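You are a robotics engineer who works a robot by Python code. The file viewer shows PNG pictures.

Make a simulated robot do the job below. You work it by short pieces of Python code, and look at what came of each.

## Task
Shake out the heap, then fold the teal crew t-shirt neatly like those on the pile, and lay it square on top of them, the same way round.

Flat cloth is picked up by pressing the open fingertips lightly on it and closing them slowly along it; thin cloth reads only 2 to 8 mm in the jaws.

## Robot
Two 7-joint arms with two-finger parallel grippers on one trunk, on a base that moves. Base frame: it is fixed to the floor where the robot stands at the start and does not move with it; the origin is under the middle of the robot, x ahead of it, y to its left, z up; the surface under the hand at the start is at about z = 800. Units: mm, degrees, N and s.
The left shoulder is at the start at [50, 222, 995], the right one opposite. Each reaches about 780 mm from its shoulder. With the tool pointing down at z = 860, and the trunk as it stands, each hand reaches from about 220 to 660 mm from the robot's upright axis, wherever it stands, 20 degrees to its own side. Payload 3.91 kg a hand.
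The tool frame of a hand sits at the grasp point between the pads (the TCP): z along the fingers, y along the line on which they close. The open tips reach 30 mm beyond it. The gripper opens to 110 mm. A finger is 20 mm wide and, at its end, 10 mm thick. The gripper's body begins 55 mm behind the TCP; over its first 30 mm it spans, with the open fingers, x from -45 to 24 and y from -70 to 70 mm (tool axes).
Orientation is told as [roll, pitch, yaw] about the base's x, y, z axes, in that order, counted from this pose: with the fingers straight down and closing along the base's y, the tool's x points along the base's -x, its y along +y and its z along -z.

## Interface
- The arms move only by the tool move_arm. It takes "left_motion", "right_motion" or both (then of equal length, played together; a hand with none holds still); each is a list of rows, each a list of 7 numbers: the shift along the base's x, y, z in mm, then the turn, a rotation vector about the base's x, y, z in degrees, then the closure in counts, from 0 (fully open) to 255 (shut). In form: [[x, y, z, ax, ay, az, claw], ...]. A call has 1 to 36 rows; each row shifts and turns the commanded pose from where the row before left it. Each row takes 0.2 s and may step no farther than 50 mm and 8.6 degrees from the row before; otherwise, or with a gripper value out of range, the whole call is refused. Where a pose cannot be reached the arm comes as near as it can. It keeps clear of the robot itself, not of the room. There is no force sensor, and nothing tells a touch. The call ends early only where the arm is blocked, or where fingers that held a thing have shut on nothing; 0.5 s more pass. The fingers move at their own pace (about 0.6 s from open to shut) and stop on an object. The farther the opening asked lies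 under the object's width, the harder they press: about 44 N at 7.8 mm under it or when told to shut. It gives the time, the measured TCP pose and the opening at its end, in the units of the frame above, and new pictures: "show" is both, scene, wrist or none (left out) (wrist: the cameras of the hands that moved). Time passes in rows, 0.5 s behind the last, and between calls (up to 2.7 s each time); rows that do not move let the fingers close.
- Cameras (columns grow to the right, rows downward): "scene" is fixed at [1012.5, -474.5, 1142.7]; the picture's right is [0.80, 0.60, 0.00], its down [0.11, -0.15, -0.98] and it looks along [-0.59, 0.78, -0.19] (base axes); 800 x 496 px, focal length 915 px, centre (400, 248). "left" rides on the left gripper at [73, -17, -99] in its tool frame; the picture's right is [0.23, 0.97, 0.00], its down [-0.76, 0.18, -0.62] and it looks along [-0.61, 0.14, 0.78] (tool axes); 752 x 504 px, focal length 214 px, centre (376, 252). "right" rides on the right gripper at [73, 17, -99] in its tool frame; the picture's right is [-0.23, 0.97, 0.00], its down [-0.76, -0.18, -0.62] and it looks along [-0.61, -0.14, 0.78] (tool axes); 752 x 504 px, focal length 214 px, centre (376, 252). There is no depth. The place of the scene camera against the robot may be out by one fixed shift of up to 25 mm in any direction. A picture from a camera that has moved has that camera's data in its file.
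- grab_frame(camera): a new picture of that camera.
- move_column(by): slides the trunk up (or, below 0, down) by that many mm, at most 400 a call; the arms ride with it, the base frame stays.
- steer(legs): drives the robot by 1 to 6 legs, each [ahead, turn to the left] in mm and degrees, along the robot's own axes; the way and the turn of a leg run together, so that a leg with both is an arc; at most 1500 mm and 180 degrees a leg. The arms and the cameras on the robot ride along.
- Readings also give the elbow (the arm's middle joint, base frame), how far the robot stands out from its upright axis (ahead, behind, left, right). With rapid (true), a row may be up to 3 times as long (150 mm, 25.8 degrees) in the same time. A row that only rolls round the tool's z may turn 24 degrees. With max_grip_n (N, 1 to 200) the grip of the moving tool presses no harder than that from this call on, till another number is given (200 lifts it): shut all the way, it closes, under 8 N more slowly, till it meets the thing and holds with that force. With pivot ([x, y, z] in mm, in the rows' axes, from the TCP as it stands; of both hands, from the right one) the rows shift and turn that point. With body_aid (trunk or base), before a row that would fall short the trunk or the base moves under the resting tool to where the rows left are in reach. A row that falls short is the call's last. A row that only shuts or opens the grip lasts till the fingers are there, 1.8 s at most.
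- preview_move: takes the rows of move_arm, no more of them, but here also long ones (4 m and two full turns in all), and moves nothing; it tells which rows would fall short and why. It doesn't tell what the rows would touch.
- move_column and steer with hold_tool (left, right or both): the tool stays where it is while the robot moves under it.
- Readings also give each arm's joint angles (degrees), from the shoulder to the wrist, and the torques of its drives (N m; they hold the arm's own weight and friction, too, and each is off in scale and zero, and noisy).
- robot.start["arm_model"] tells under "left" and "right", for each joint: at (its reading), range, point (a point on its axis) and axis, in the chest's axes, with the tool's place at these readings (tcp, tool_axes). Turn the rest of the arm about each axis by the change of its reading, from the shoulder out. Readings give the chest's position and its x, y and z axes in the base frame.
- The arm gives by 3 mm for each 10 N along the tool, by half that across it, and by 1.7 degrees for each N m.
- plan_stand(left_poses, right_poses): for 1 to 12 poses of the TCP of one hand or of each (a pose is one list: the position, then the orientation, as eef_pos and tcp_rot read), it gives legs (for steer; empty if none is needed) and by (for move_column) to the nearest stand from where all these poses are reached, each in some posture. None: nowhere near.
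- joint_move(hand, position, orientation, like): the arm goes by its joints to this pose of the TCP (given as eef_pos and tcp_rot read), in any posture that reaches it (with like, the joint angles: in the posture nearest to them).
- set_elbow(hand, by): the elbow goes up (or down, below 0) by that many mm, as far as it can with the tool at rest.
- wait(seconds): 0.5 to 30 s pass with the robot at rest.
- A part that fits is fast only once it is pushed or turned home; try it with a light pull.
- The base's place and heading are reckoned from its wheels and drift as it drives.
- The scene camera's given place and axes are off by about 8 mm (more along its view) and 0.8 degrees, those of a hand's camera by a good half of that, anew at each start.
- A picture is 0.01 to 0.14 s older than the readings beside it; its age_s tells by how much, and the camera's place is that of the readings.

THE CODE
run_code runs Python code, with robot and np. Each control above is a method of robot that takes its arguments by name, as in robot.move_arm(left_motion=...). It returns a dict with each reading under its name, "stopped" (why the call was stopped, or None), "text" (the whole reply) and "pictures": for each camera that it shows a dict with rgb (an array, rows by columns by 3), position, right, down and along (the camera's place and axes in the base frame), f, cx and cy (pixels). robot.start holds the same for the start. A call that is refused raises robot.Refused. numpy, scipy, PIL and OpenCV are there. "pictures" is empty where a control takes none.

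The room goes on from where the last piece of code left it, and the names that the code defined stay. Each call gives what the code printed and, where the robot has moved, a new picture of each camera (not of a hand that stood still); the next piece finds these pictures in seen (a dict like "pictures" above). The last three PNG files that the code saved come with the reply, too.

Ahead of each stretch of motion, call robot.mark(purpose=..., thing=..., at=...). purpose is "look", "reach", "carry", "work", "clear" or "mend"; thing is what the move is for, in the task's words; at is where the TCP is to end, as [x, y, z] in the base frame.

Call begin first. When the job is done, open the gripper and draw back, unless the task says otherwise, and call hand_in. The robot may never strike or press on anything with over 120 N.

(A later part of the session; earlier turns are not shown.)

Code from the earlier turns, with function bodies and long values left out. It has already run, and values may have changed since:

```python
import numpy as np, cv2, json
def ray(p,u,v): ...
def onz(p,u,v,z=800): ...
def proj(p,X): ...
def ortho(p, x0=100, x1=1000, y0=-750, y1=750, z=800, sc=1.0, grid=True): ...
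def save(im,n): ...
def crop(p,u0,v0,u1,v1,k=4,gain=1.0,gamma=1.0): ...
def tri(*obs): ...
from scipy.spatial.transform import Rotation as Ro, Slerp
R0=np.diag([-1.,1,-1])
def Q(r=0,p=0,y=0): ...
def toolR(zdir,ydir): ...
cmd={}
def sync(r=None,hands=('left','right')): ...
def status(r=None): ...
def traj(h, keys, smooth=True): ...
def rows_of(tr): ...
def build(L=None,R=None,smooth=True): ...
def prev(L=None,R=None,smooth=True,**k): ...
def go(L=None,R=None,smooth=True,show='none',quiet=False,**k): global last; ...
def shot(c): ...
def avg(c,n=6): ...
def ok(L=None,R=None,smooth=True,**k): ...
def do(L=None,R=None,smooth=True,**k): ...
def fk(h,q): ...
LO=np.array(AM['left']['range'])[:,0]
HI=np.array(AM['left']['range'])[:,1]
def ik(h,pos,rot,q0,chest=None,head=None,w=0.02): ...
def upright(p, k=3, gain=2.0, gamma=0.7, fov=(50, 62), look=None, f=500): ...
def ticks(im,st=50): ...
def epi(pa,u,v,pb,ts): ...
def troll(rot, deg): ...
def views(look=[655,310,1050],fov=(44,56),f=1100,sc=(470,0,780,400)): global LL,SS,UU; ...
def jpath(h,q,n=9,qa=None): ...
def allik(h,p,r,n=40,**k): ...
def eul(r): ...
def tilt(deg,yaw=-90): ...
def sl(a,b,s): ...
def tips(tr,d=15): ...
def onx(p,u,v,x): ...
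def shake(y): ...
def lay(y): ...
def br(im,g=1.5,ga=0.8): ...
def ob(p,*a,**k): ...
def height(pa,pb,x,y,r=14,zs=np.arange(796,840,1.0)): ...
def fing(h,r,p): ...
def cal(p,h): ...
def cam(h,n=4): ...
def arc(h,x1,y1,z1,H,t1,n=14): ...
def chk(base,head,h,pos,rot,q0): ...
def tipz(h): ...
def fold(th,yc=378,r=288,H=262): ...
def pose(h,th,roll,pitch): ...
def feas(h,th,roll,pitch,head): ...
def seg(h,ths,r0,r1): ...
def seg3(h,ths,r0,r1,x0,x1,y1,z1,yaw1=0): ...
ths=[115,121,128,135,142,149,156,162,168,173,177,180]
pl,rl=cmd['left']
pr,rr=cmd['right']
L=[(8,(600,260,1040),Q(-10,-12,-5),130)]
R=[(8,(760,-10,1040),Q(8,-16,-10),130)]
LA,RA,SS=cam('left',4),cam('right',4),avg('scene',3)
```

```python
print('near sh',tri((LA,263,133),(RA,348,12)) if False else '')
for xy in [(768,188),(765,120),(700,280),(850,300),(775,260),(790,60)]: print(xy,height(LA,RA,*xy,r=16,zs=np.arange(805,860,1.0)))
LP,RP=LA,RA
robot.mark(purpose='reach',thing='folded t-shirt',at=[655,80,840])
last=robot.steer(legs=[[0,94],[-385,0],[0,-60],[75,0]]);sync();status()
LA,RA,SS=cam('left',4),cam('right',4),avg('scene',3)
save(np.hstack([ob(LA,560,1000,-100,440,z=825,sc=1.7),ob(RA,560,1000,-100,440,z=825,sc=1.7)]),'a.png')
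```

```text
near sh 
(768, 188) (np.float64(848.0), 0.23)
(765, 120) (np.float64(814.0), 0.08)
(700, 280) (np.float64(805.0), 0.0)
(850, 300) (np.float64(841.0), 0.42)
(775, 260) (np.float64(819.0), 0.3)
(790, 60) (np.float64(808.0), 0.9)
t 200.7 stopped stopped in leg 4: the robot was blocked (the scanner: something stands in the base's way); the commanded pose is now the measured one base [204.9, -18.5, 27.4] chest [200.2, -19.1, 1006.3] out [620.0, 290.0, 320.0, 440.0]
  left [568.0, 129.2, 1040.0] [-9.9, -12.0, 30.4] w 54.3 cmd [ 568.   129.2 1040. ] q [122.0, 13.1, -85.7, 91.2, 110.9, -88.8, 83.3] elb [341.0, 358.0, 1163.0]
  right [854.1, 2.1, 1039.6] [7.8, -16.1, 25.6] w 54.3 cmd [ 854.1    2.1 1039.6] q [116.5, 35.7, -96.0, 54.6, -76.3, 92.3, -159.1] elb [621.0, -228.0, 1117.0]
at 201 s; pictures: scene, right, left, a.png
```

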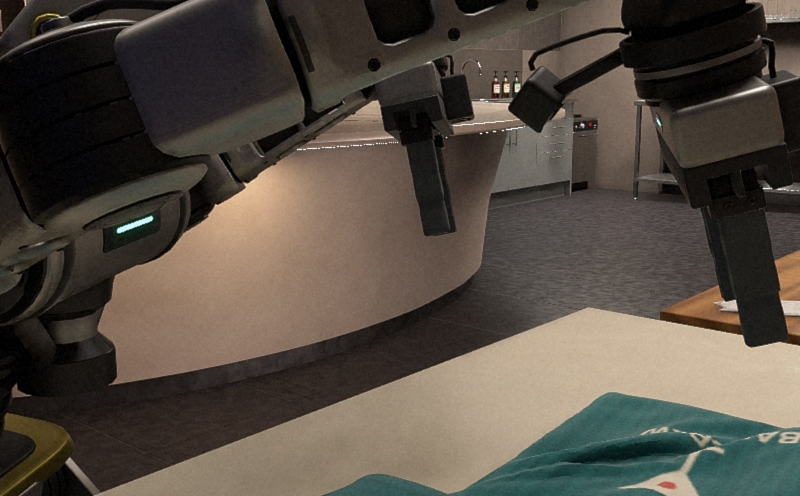

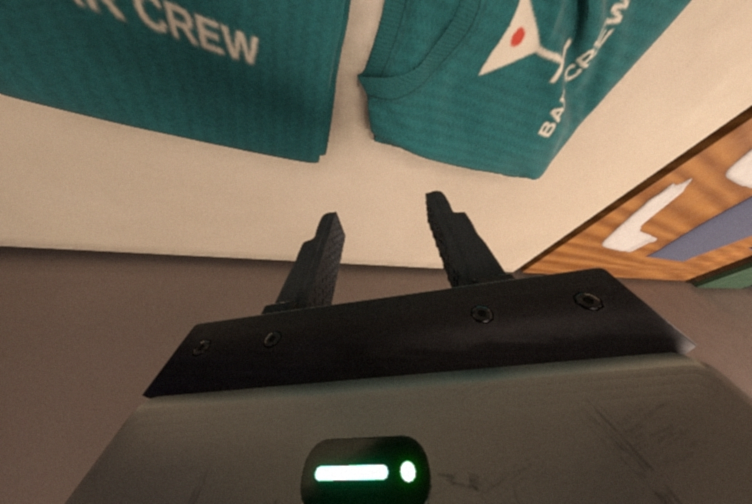

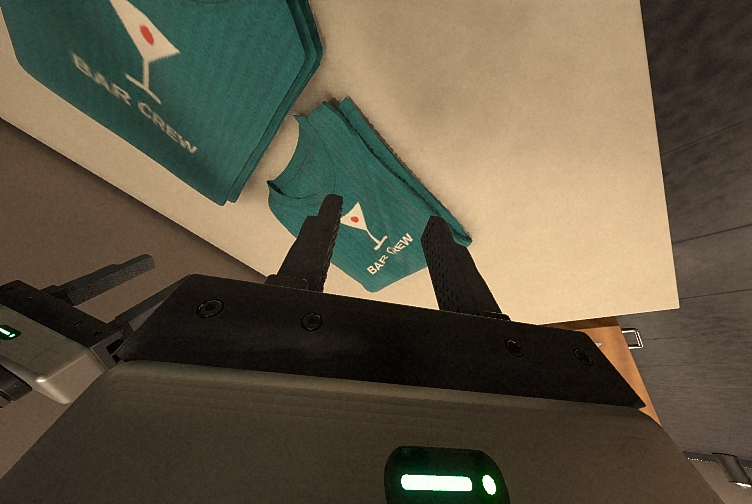

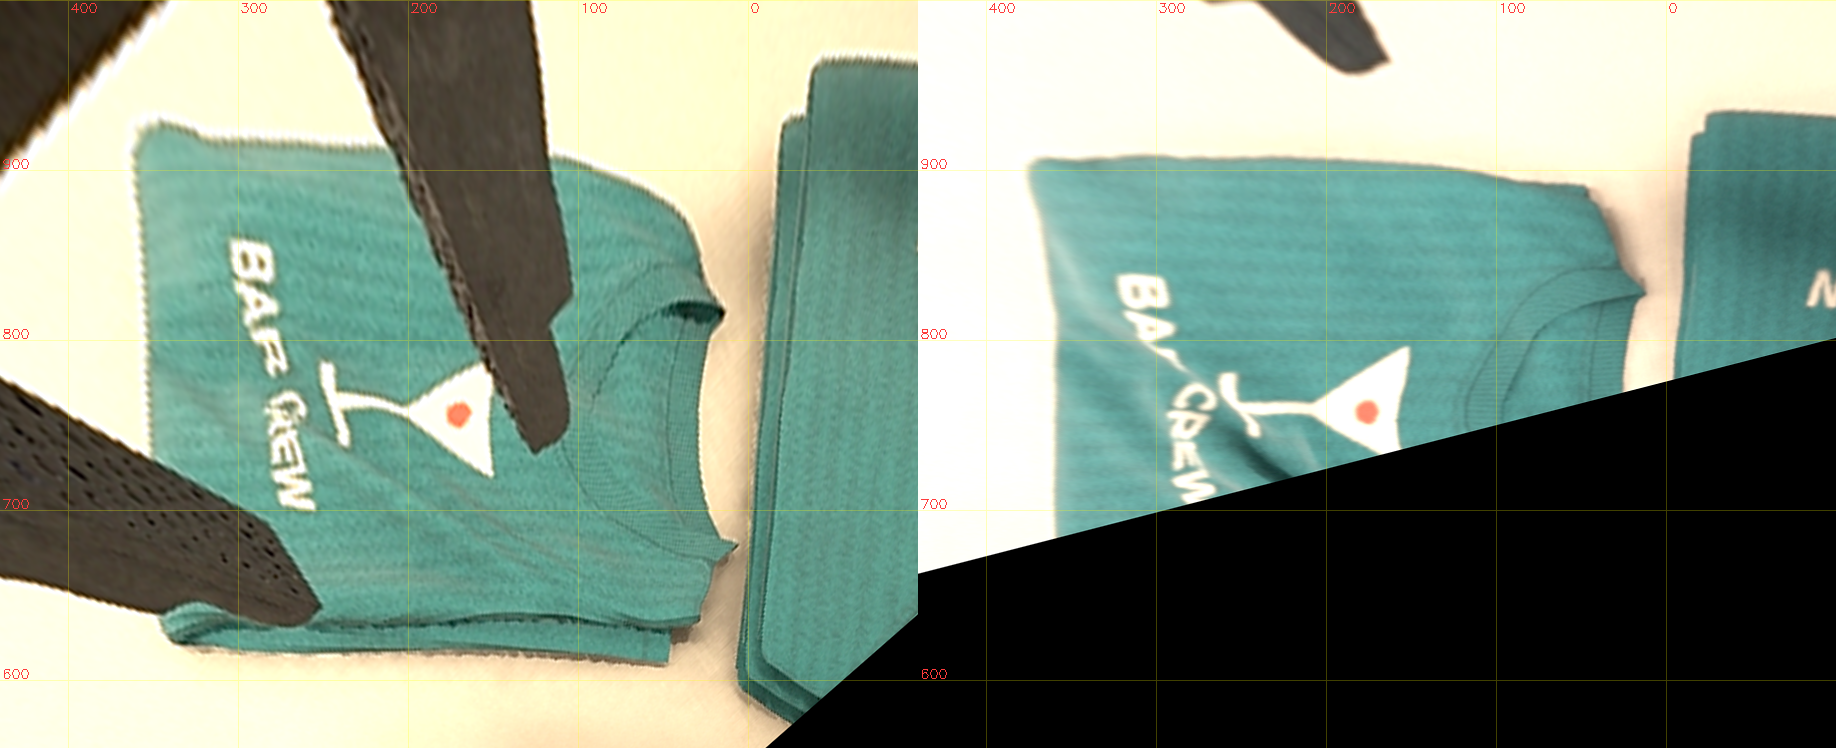

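```python
def sweep(Pi,c,al,th,w,d=None):
    c=np.array([c[0],c[1],0.]);c/=np.linalg.norm(c);a=np.radians(al);Z=np.array([0,0,1.])
    e=c*np.cos(a)-Z*np.sin(a);z=-Z*np.cos(a)-c*np.sin(a)
    if th:
        d=np.array([d[0],d[1],0.]);d-=c*(d@c);d/=np.linalg.norm(d);z=z*np.cos(np.radians(th))+d*np.sin(np.radians(th))
    return np.array(Pi,float)+e*w/2-30*z,toolR(z,e)
def claw(w): return int(round(np.clip(255*(1-w/110),0,255)))
cL,cR=(-1,0),(0.82,-0.57)
pl,rl=sweep([668,60,865],cL,9,0,66);pr,rr=sweep([850,80,870],cR,9,16,68,(0.57,0.82))
L=[(19,pl,rl,claw(66))];R=[(19,pr,rr,claw(68))]
do(L,R)
LB,RB=cam('left',4),cam('right',4)
save(np.hstack([ob(LB,570,750,-30,170,z=815,sc=4),ob(RB,780,960,-30,170,z=815,sc=4)]),'a.png')
for xy in [(633,30),(618,45),(636,100),(680,10),(665,70)]: print('L',xy,height(LB,LA,*xy,r=10,zs=np.arange(800,850,1.0)))
for xy in [(890,48),(845,32),(826,14),(835,70),(895,110)]: print('R',xy,height(RB,RA,*xy,r=10,zs=np.arange(800,850,1.0)))
```

```text
t 205.1 stopped None base [204.9, -18.5, 27.4] chest [200.2, -19.0, 1005.9] out [710.0, 290.0, 290.0, 410.0]
  left [631.1, 60.6, 889.7] [-9.1, -0.3, 90.0] w 66.1 cmd [630.7  60.  889.5] q [111.4, -7.5, -101.4, 76.2, 106.7, -76.9, 143.8] elb [412.0, 275.0, 1109.0]
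  right [876.7, 52.1, 893.3] [-9.3, 15.6, -127.4] w 69.2 cmd [876.6  51.5 893.2] q [101.7, 28.3, -103.0, 42.7, -65.2, 79.4, -13.8] elb [641.0, -180.0, 1057.0]
L (633, 30) (np.float64(815.0), 0.33)
L (618, 45) (np.float64(821.0), 0.43)
L (636, 100) (np.float64(814.0), 0.68)
L (680, 10) (np.float64(830.0), 0.06)
L (665, 70) (np.float64(832.0), 0.39)
R (890, 48) (np.float64(814.0), 0.43)
R (845, 32) (np.float64(815.0), 0.72)
R (826, 14) (np.float64(806.0), 0.75)
R (835, 70) (np.float64(823.0), 0.51)
R (895, 110) (np.float64(807.0), 0.72)
at 205 s; pictures: scene, right, left, a.png
```

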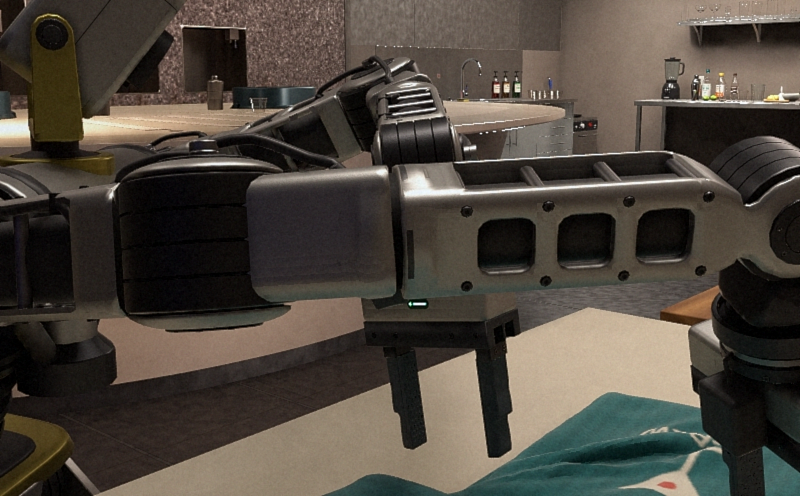

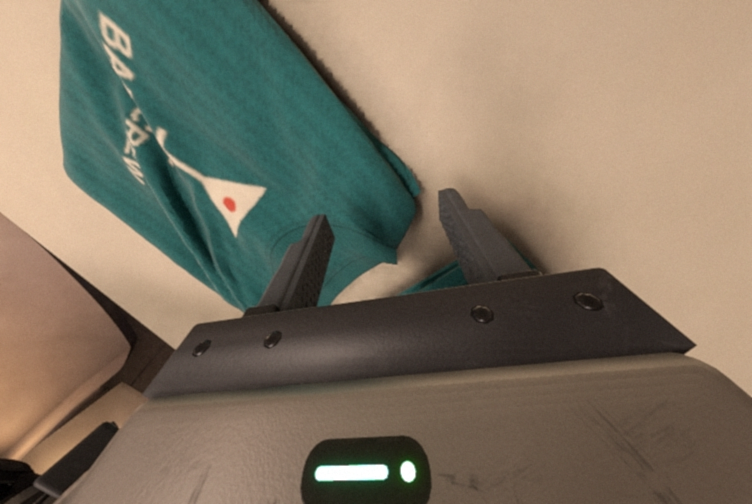

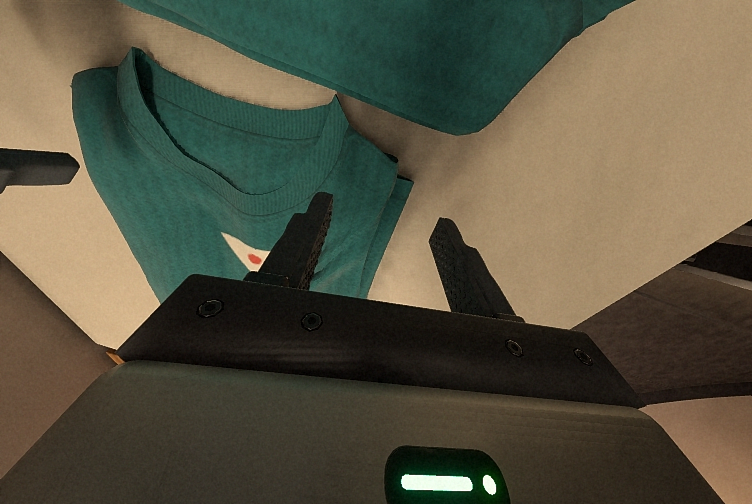

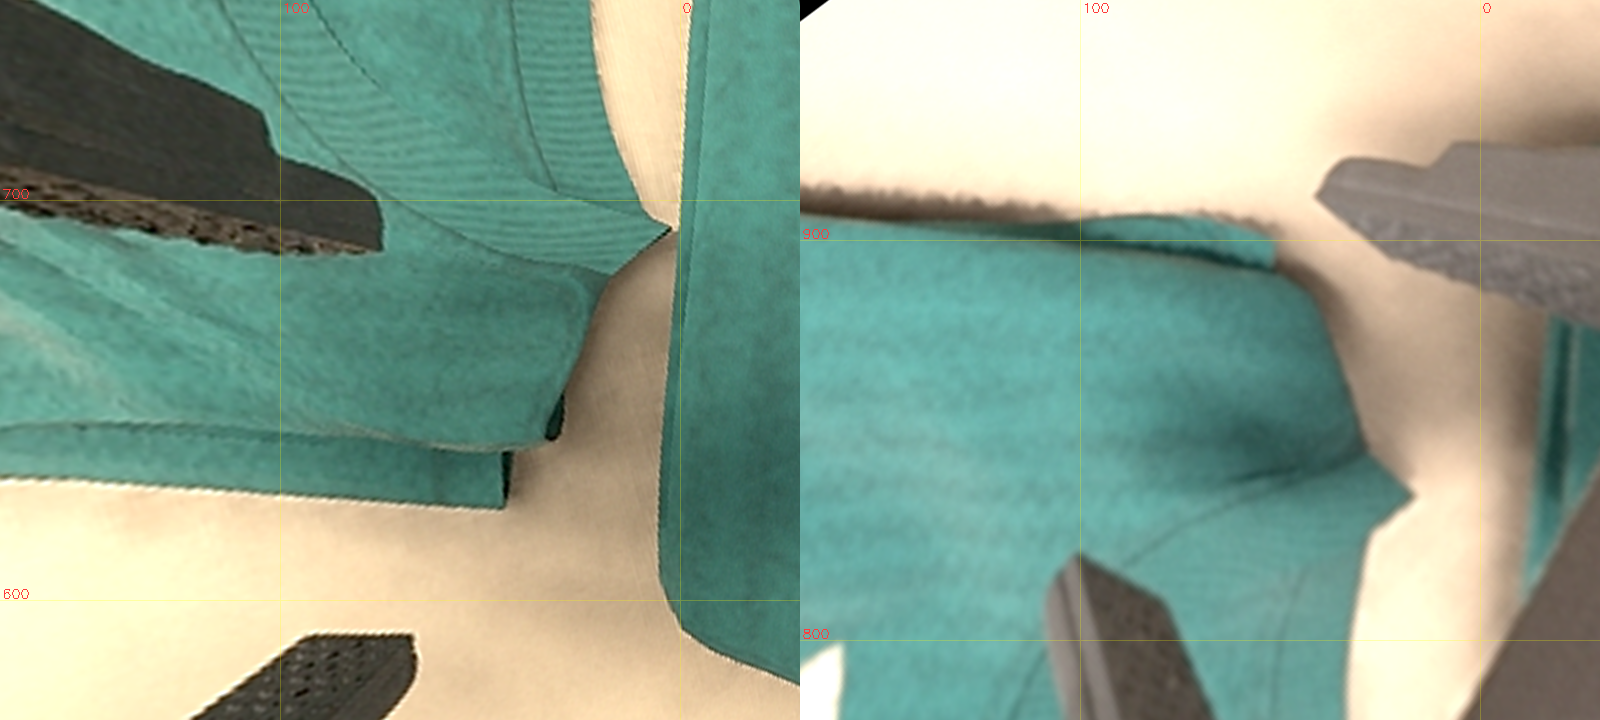

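```python
status()
LB=cam('left',4);RB=cam('right',4)
save(LB['rgb'],'l.png');save(RB['rgb'],'r.png')
S=avg('scene',4);save(S['rgb'],'s.png')
```

```text
t 205.1 stopped None base [204.9, -18.5, 27.4] chest [200.2, -19.0, 1005.9] out [710.0, 290.0, 290.0, 410.0]
  left [631.1, 60.6, 889.7] [-9.1, -0.3, 90.0] w 66.1 cmd [630.7  60.  889.5] q [111.4, -7.5, -101.4, 76.2, 106.7, -76.9, 143.8] elb [412.0, 275.0, 1109.0]
  right [876.7, 52.1, 893.3] [-9.3, 15.6, -127.4] w 69.2 cmd [876.6  51.5 893.2] q [101.7, 28.3, -103.0, 42.7, -65.2, 79.4, -13.8] elb [641.0, -180.0, 1057.0]
at 205 s; pictures: l.png, r.png, s.png
```

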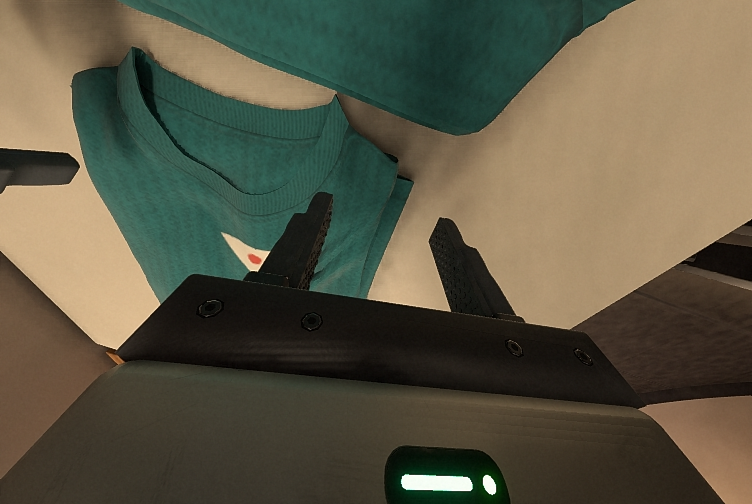

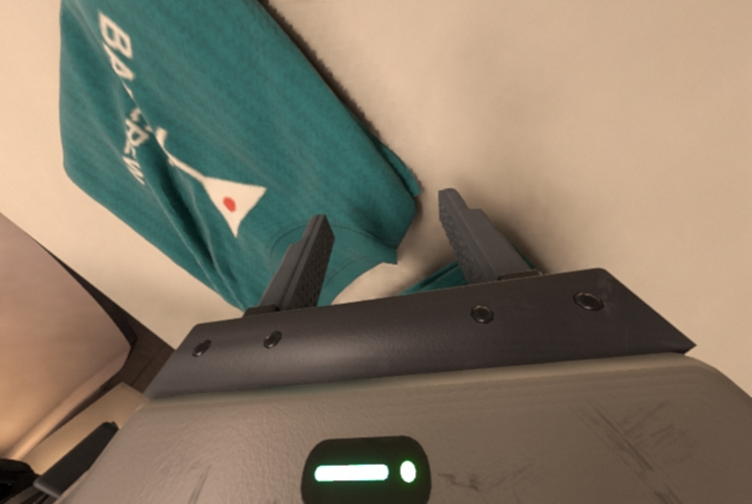

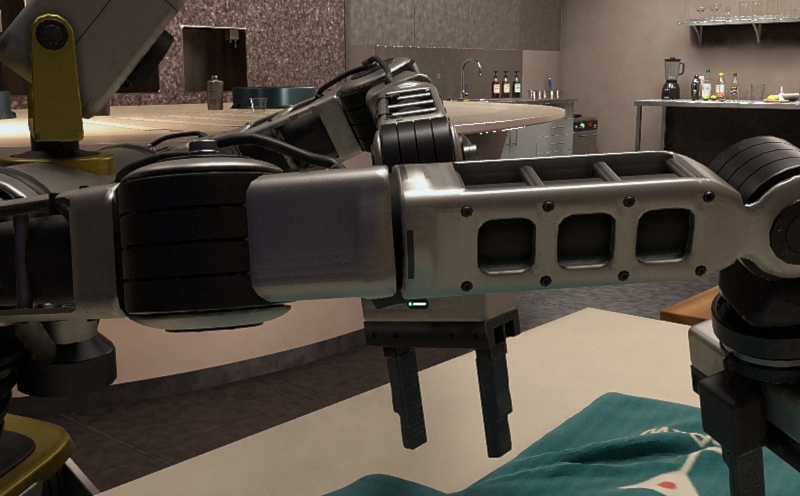

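```python
save(ob(LB,560,960,-120,200,z=815,sc=2.2),'l.png');save(ob(RB,560,960,-50,400,z=815,sc=2),'r.png')
save(ob(LA,500,1000,-350,420,z=820,sc=1.3),'s.png')
```

```text
at 205 s; pictures: l.png, r.png, s.png
```

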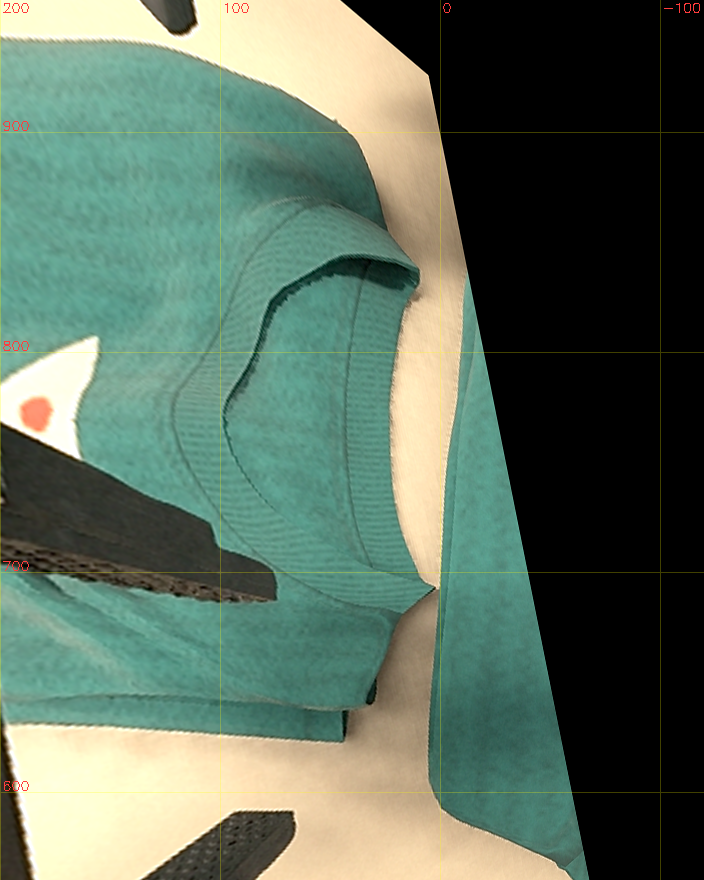

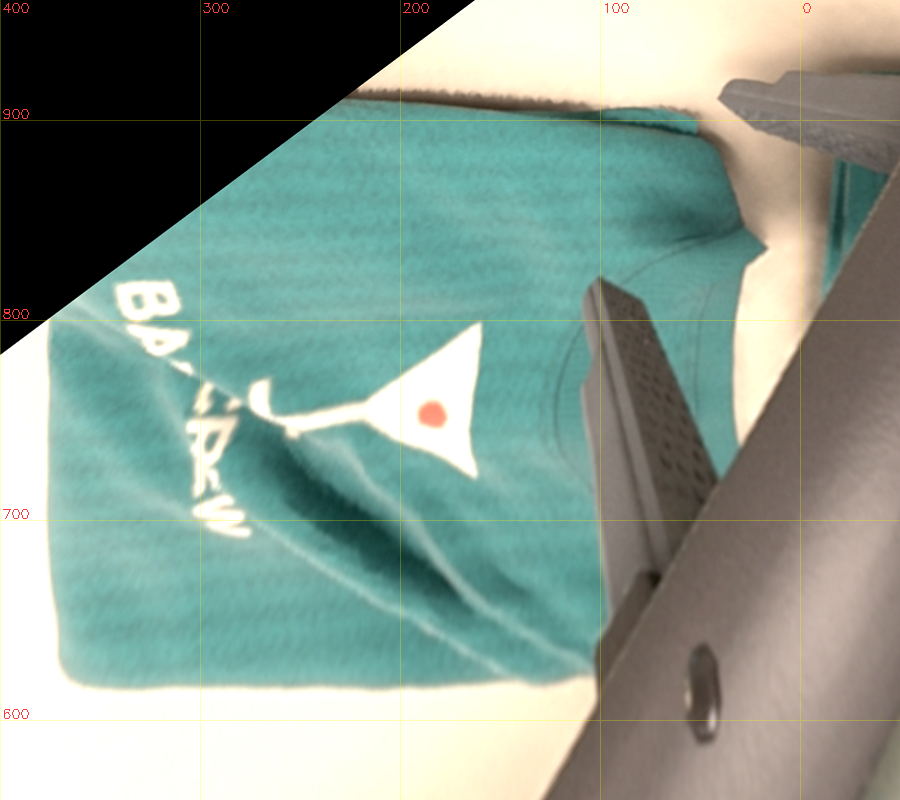

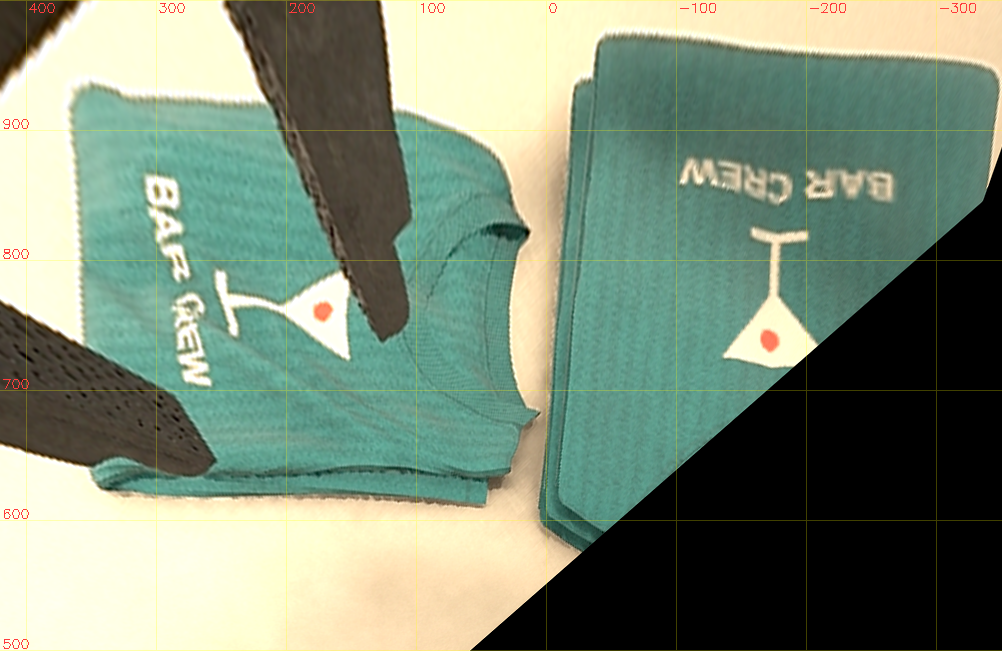

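```python
cL=(-1,0);cR=(0.82,-0.57);dR=(0.57,0.82)
PiL=np.array([671,64,812.0]);PiR=np.array([854,80,814.0])
pl,rl=sweep(PiL,cL,9,0,66);pr,rr=sweep(PiR,cR,9,16,68,dR)
robot.mark(purpose='reach',thing='folded t-shirt',at=pl.round().tolist())
do(L=[(6,pl,rl,None)],R=[(6,pr,rr,None)])
print(tipz('left'));print(tipz('right'))
LC=cam('left',4);RC=cam('right',4)
save(br(LC['rgb']),'l.png');save(RC['rgb'],'r.png')
```

```text
t 206.7 stopped None base [204.9, -18.5, 27.4] chest [200.1, -19.1, 1006.7] out [710.0, 290.0, 290.0, 410.0]
  left [633.8, 64.9, 837.3] [-9.1, -0.3, 90.0] w 66.1 cmd [633.7  64.  836.5] q [106.8, -7.9, -106.2, 77.5, 102.9, -71.3, 145.2] elb [420.0, 278.0, 1086.0]
  right [881.0, 52.0, 838.1] [-9.2, 15.7, -127.2] w 69.2 cmd [880.6  51.5 837.2] q [95.9, 28.4, -103.1, 42.7, -66.2, 73.9, -15.5] elb [644.0, -180.0, 1030.0]
[[[671.2, 55.0, 812.9]], [[680.1, 55.0, 814.3]], [[605.9, 55.1, 802.4]], [[597.0, 55.1, 801.0]]]
[[[859.7, 88.4, 817.6]], [[852.4, 93.5, 819.0]], [[916.0, 49.5, 807.0]], [[923.3, 44.4, 805.6]]]
at 207 s; pictures: scene, right, left, l.png, r.png
```

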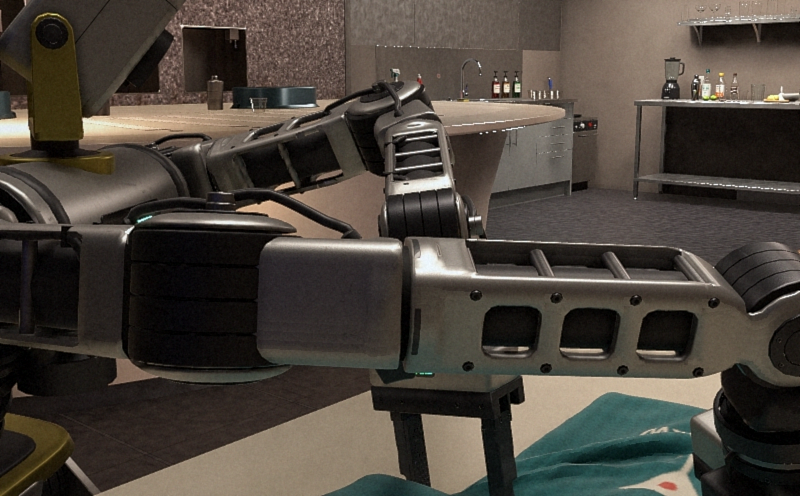

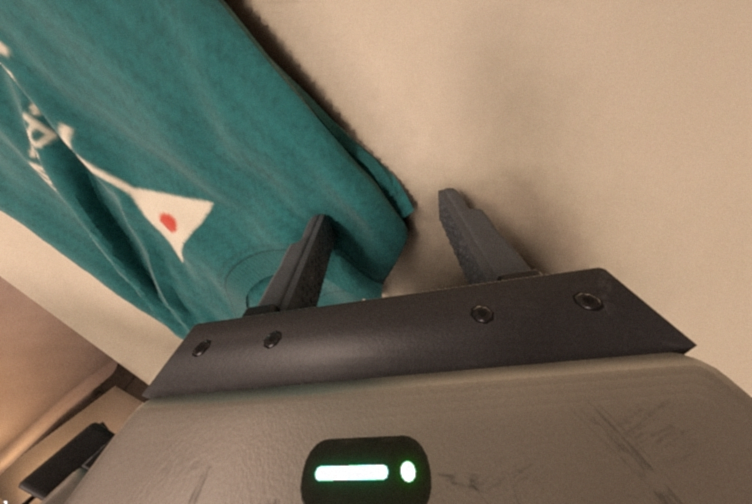

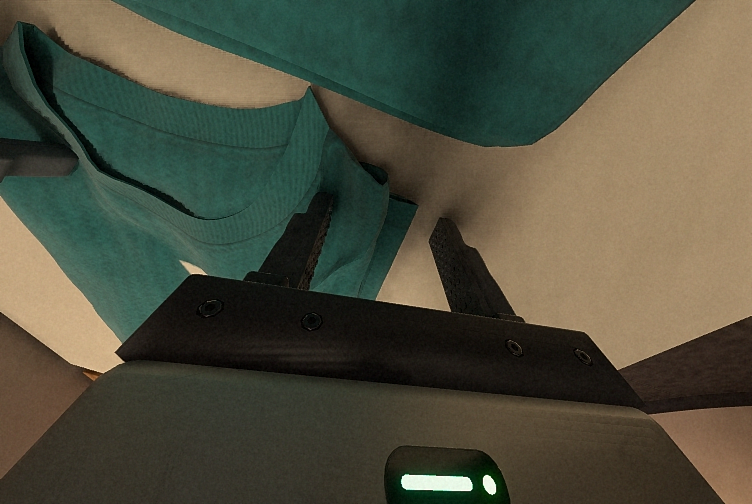

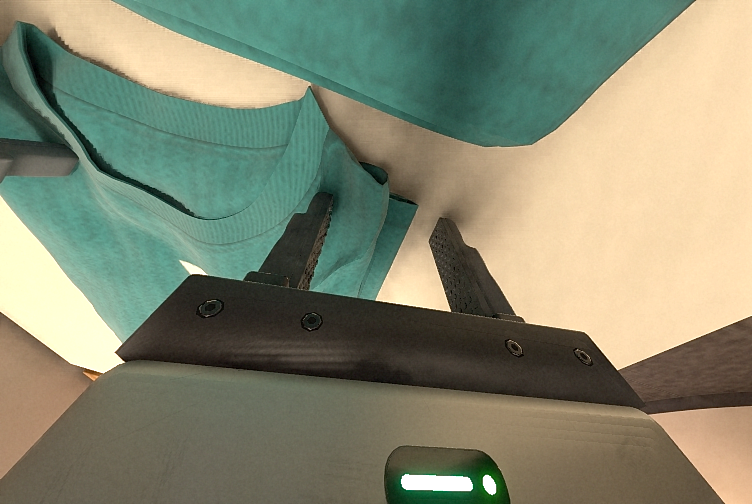

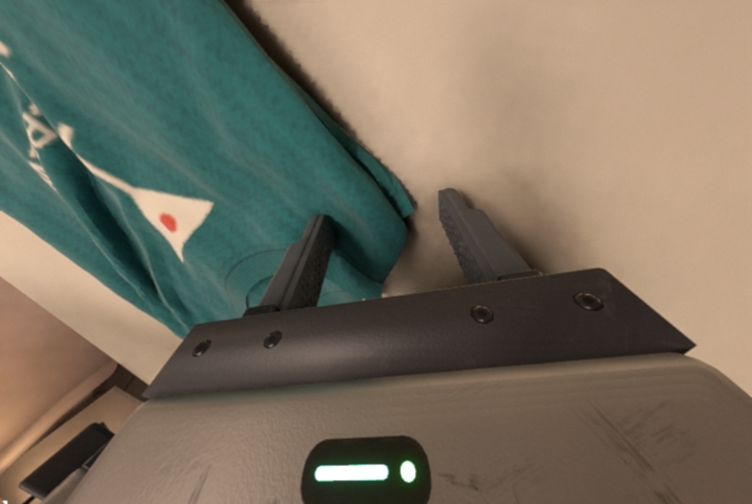

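```python
for th in (16,10,6,3,0):
  for al,w in ((9,66),(15,40),(22,25),(22,4)):
    p,r=sweep([854,80,811],cR,al,th,w,dR)
    print(th,al,w,ik('right',p,r,last['right_joint angles']))
for al,w in ((9,66),(15,40),(22,25),(22,4)):
    p,r=sweep([671,64,811],cL,al,0,w)
    print(al,w,ik('left',p,r,last['left_joint angles']))
print(LO,HI)
print(last['left_torques'] if 'left_torques' in last else [k for k in last])
save(crop(RC,280,120,520,320,4,1.2,0.8),'r.png');save(crop(LC,260,100,500,310,4,1.6,0.7),'l.png')
```

```text
16 9 66 (array([  96.,   29., -103.,   44.,  -66.,   73.,  -15.]), 0.0, array([ 644., -182., 1029.]))
16 15 40 (array([  94.,   28., -101.,   40.,  -62.,   76.,  -17.]), 0.0, array([ 644., -178., 1022.]))
16 22 25 (array([ 92.,  26., -97.,  32., -58.,  81., -21.]), 0.0, array([ 644., -165., 1012.]))
16 22 4 (array([ 92.,  27., -98.,  37., -58.,  79., -18.]), 0.0, array([ 644., -174., 1015.]))
10 9 66 (array([  95.,   20., -104.,   29.,  -66.,   82.,  -21.]), 0.0, array([ 639., -138., 1025.]))
10 15 40 (array([  93.,   18., -101.,   22.,  -62.,   86.,  -24.]), 0.0, array([ 637., -126., 1017.]))
10 22 25 (array([ 91.,  13., -97.,   8., -59.,  92., -30.]), 4.3, array([ 630.,  -99., 1007.]))
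10 22 4 (array([ 91.,  14., -97.,  12., -59.,  92., -28.]), 0.1, array([ 631., -104., 1010.]))
6 9 66 (array([  92.,   10., -104.,    8.,  -66.,   89.,  -29.]), 2.5, array([ 624.,  -85., 1015.]))
6 15 40 (array([  92.,   10., -101.,    8.,  -63.,   92.,  -29.]), 6.4, array([ 626.,  -88., 1012.]))
6 22 25 (array([ 91.,  12., -99.,   8., -60.,  94., -30.]), 14.1, array([ 628.,  -95., 1008.]))
6 22 4 (array([ 91.,  11., -99.,   8., -60.,  94., -29.]), 9.8, array([ 627.,  -91., 1010.]))
3 9 66 (array([  93.,    9., -105.,    8.,  -66.,   91.,  -29.]), 10.0, array([ 623.,  -81., 1015.]))
3 15 40 (array([  92.,   10., -102.,    8.,  -63.,   93.,  -29.]), 13.8, array([ 625.,  -85., 1013.]))
3 22 25 (array([  91.,   11., -100.,    8.,  -60.,   95.,  -29.]), 21.6, array([ 627.,  -92., 1009.]))
3 22 4 (array([  91.,   10., -100.,    8.,  -60.,   96.,  -28.]), 17.3, array([ 626.,  -88., 1011.]))
0 9 66 (array([  93.,    8., -106.,    8.,  -66.,   92.,  -28.]), 17.5, array([ 622.,  -78., 1015.]))
0 15 40 (array([  92.,    9., -104.,    8.,  -63.,   94.,  -29.]), 21.3, array([ 623.,  -82., 1013.]))
0 22 25 (array([  91.,   11., -102.,    8.,  -59.,   96.,  -29.]), 29.0, array([ 626.,  -89., 1010.]))
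0 22 4 (array([  92.,   10., -101.,    8.,  -60.,   97.,  -28.]), 24.8, array([ 625.,  -85., 1011.]))
9 66 (array([ 106.,   -8., -106.,   77.,  103.,  -71.,  145.]), 0.0, array([ 420.,  278., 1084.]))
15 40 (array([ 107.,   -7., -108.,   80.,   98.,  -66.,  149.]), 0.0, array([ 418.,  281., 1089.]))
22 25 (array([ 109.,   -6., -109.,   86.,   90.,  -61.,  156.]), 0.0, array([ 414.,  287., 1094.]))
22 4 (array([ 108.,   -7., -109.,   83.,   91.,  -62.,  154.]), 0.0, array([ 416.,  283., 1093.]))
[ -66.  -23. -147.    2. -164. -115. -172.] [170. 147. 147. 144. 164. 115. 172.]
['stopped', 'text', 't', 'left_eef_pos', 'left_tcp_rot', 'left_grip_width', 'left_joint angles', 'left_joint torques', 'left_elbow', 'right_eef_pos', 'right_tcp_rot', 'right_grip_width', 'right_joint angles', 'right_joint torques', 'right_elbow', "left joints allow a turn about the tool's z of", "right joints allow a turn about the tool's z of", 'trunk travel left (down, up)', 'robot x, y, heading', 'stands out', 'chest position', 'chest axes', 'pictures']
at 207 s; pictures: r.png, l.png
```

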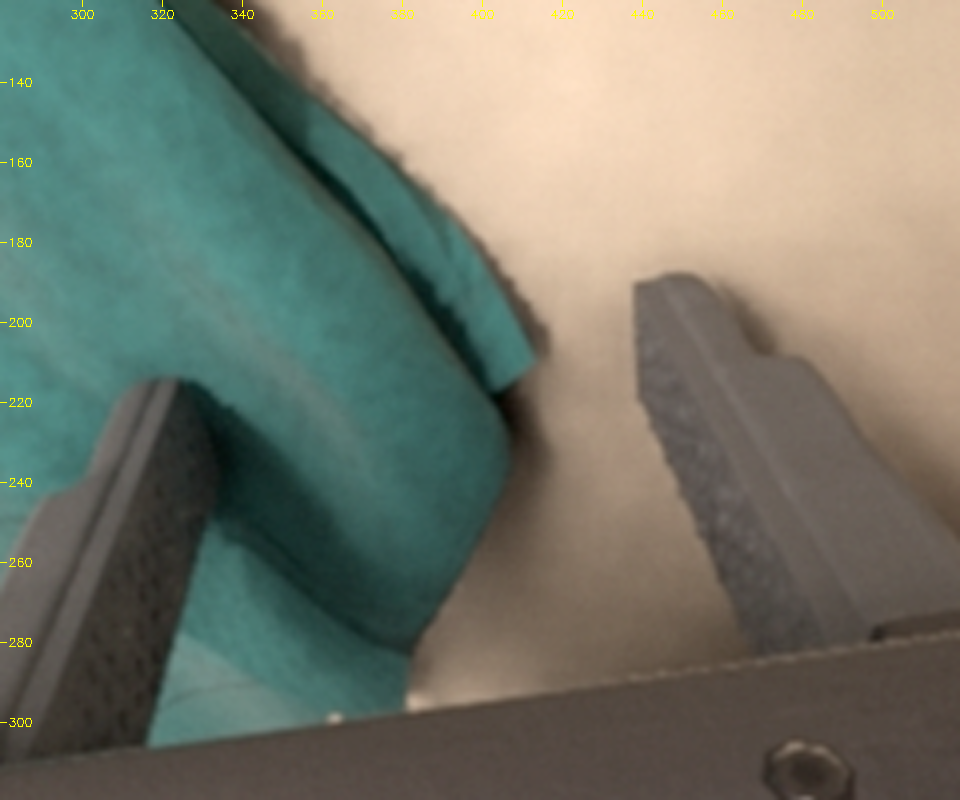

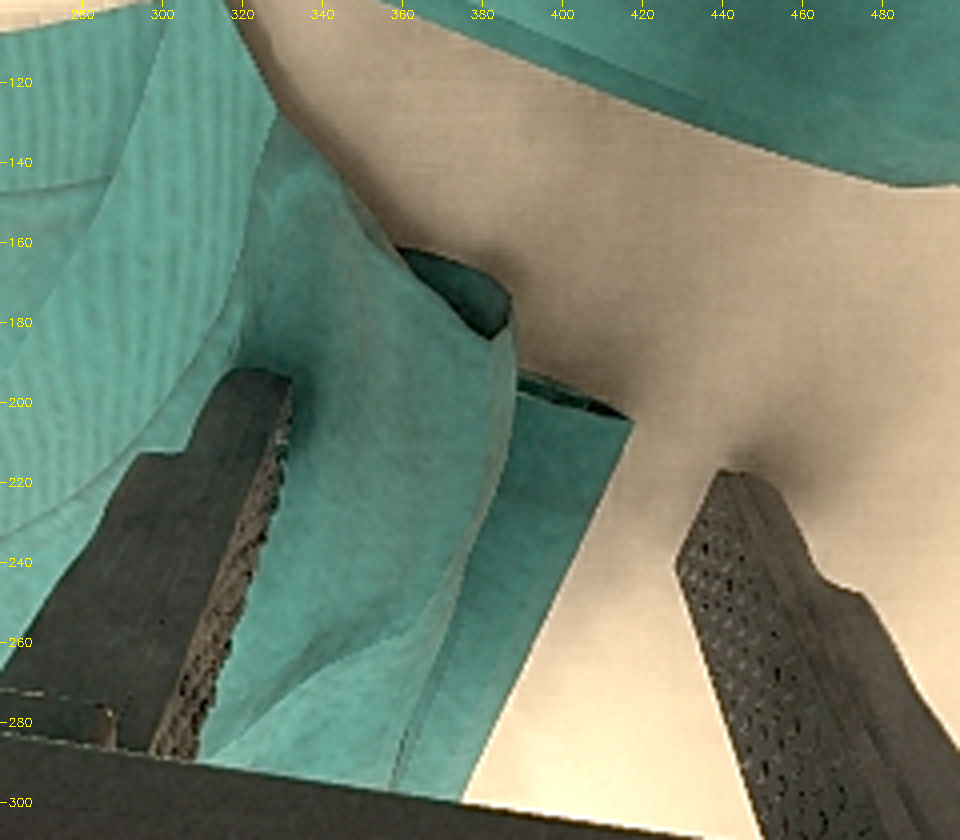

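```python
save(crop(RB,340,120,500,260,5,1.2,0.8),'r.png')
for c in ((0.82,-0.57),(0.88,-0.47),(0.92,-0.39)):
 d=(-c[1],c[0])
 for th in (16,13):
  for al,w in ((9,60),(13,40),(18,25),(18,4)):
    p,r=sweep([854,80,811],c,al,th,w,d)
    print(c,th,al,w,ik('right',p,r,last['right_joint angles'])[:2])
for z in (800,805,810,815,820): print(z,onz(RC,413,210,z),onz(RC,403,218,z))
```

```text
(0.82, -0.57) 16 9 60 (array([  96.,   29., -103.,   45.,  -66.,   73.,  -14.]), 0.0)
(0.82, -0.57) 16 13 40 (array([  95.,   29., -102.,   43.,  -64.,   75.,  -15.]), 0.0)
(0.82, -0.57) 16 18 25 (array([ 93.,  28., -99.,  39., -60.,  77., -17.]), 0.0)
(0.82, -0.57) 16 18 4 (array([  94.,   29., -100.,   43.,  -60.,   76.,  -15.]), 0.0)
(0.82, -0.57) 13 9 60 (array([  96.,   25., -103.,   38.,  -66.,   77.,  -16.]), 0.0)
(0.82, -0.57) 13 13 40 (array([  94.,   25., -102.,   36.,  -63.,   79.,  -18.]), 0.0)
(0.82, -0.57) 13 18 25 (array([ 93.,  23., -99.,  31., -60.,  82., -20.]), 0.0)
(0.82, -0.57) 13 18 4 (array([  94.,   25., -100.,   36.,  -60.,   81.,  -17.]), 0.0)
(0.88, -0.47) 16 9 60 (array([  95.,   26., -102.,   38.,  -65.,   76.,  -24.]), 0.0)
(0.88, -0.47) 16 13 40 (array([  94.,   25., -100.,   36.,  -62.,   79.,  -25.]), 0.0)
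(0.88, -0.47) 16 18 25 (array([ 92.,  23., -98.,  29., -59.,  83., -28.]), 0.0)
(0.88, -0.47) 16 18 4 (array([ 93.,  25., -98.,  35., -60.,  81., -24.]), 0.0)
(0.88, -0.47) 13 9 60 (array([  94.,   22., -102.,   30.,  -65.,   80.,  -27.]), 0.0)
(0.88, -0.47) 13 13 40 (array([  93.,   21., -101.,   27.,  -63.,   83.,  -28.]), 0.0)
(0.88, -0.47) 13 18 25 (array([ 92.,  16., -98.,  16., -60.,  89., -33.]), 0.1)
(0.88, -0.47) 13 18 4 (array([ 93.,  21., -99.,  27., -60.,  86., -27.]), 0.0)
(0.92, -0.39) 16 9 60 (array([  94.,   23., -101.,   31.,  -64.,   79.,  -32.]), 0.0)
(0.92, -0.39) 16 13 40 (array([ 93.,  22., -99.,  28., -62.,  82., -33.]), 0.0)
(0.92, -0.39) 16 18 25 (array([ 91.,  17., -97.,  16., -59.,  88., -38.]), 0.1)
(0.92, -0.39) 16 18 4 (array([ 92.,  22., -98.,  28., -59.,  85., -32.]), 0.0)
(0.92, -0.39) 13 9 60 (array([  93.,   17., -101.,   22.,  -64.,   84.,  -36.]), 0.0)
(0.92, -0.39) 13 13 40 (array([  92.,   14., -100.,   15.,  -62.,   88.,  -38.]), 0.1)
(0.92, -0.39) 13 18 25 (array([ 91.,  12., -98.,   8., -60.,  92., -41.]), 5.1)
(0.92, -0.39) 13 18 4 (array([ 92.,  14., -98.,  14., -60.,  91., -38.]), 0.1)
800 [897.88029841  49.35106594 800.        ] [888.92582006  50.1046853  800.        ]
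805 [898.92075851  50.02620389 805.        ] [890.26643036  50.75456227 805.        ]
810 [899.96121861  50.70134185 810.        ] [891.60704067  51.40443923 810.        ]
815 [901.00167872  51.3764798  815.        ] [892.94765097  52.0543162  815.        ]
820 [902.04213882  52.05161776 820.        ] [894.28826128  52.70419316 820.        ]
at 207 s; pictures: r.png
```

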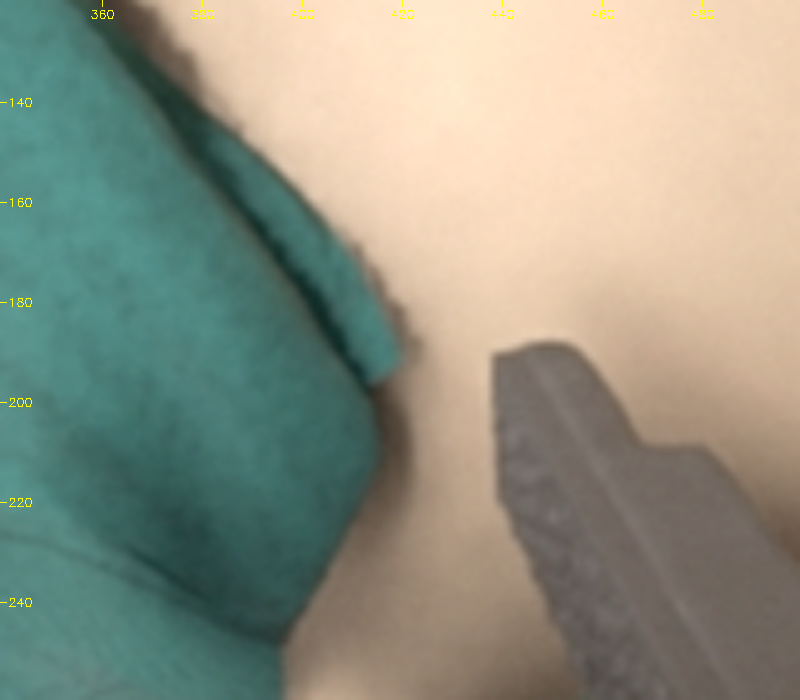

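```python
cR=(0.88,-0.47);dR=(0.47,0.88)
def keys(P,c,th,d,seq,zt=799.2,zmin=809.5):
    K=[]
    for w,al in seq:
        z=max(zmin,zt+(10+w)*np.sin(np.radians(al))+10*np.sin(np.radians(th)))
        p,r=sweep([P[0],P[1],z],c,al,th,w,d);K.append((1,p,r,claw(w)))
    return K
KL=keys(PiL,cL,0,None,[(62,9.5),(55,10),(48,11),(41,12.5),(34,14)])
KR=keys(PiR,(0.85,-0.52),14.5,(0.52,0.85),[(64,9.5)])+keys(PiR,cR,13,dR,[(57,10),(50,10.5),(42,11.5),(34,13)])
robot.mark(purpose='reach',thing='folded t-shirt',at=KL[-1][1].round().tolist())
do(L=KL,R=KR,smooth=False)
print(tipz('left'));print(tipz('right'))
LD=cam('left',4);RD=cam('right',4)
save(crop(RD,280,120,520,320,4,1.2,0.8),'r.png');save(crop(LD,260,100,500,310,4,1.6,0.7),'l.png')
```

```text
t 208.4 stopped None base [204.9, -18.5, 27.4] chest [200.0, -19.1, 1006.7] out [720.0, 290.0, 290.0, 370.0]
  left [647.0, 65.2, 836.3] [-13.9, 0.1, 90.0] w 32.3 cmd [647.2  64.  834.8] q [106.9, -7.5, -106.9, 78.4, 98.9, -67.4, 147.2] elb [419.0, 279.0, 1086.0]
  right [871.6, 62.8, 836.9] [-13.1, 12.9, -121.1] w 32.3 cmd [871.2  63.1 836. ] q [93.8, 21.7, -100.7, 30.0, -62.8, 82.3, -26.7] elb [641.0, -145.0, 1022.0]
[[[669.9, 55.2, 811.1]], [[678.6, 55.2, 813.2]], [[638.5, 55.1, 803.3]], [[629.8, 55.1, 801.2]]]
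[[[860.3, 87.7, 814.2]], [[852.6, 91.8, 816.2]], [[888.1, 72.8, 807.1]], [[895.8, 68.7, 805.1]]]
at 208 s; pictures: scene, right, left, r.png, l.png
```

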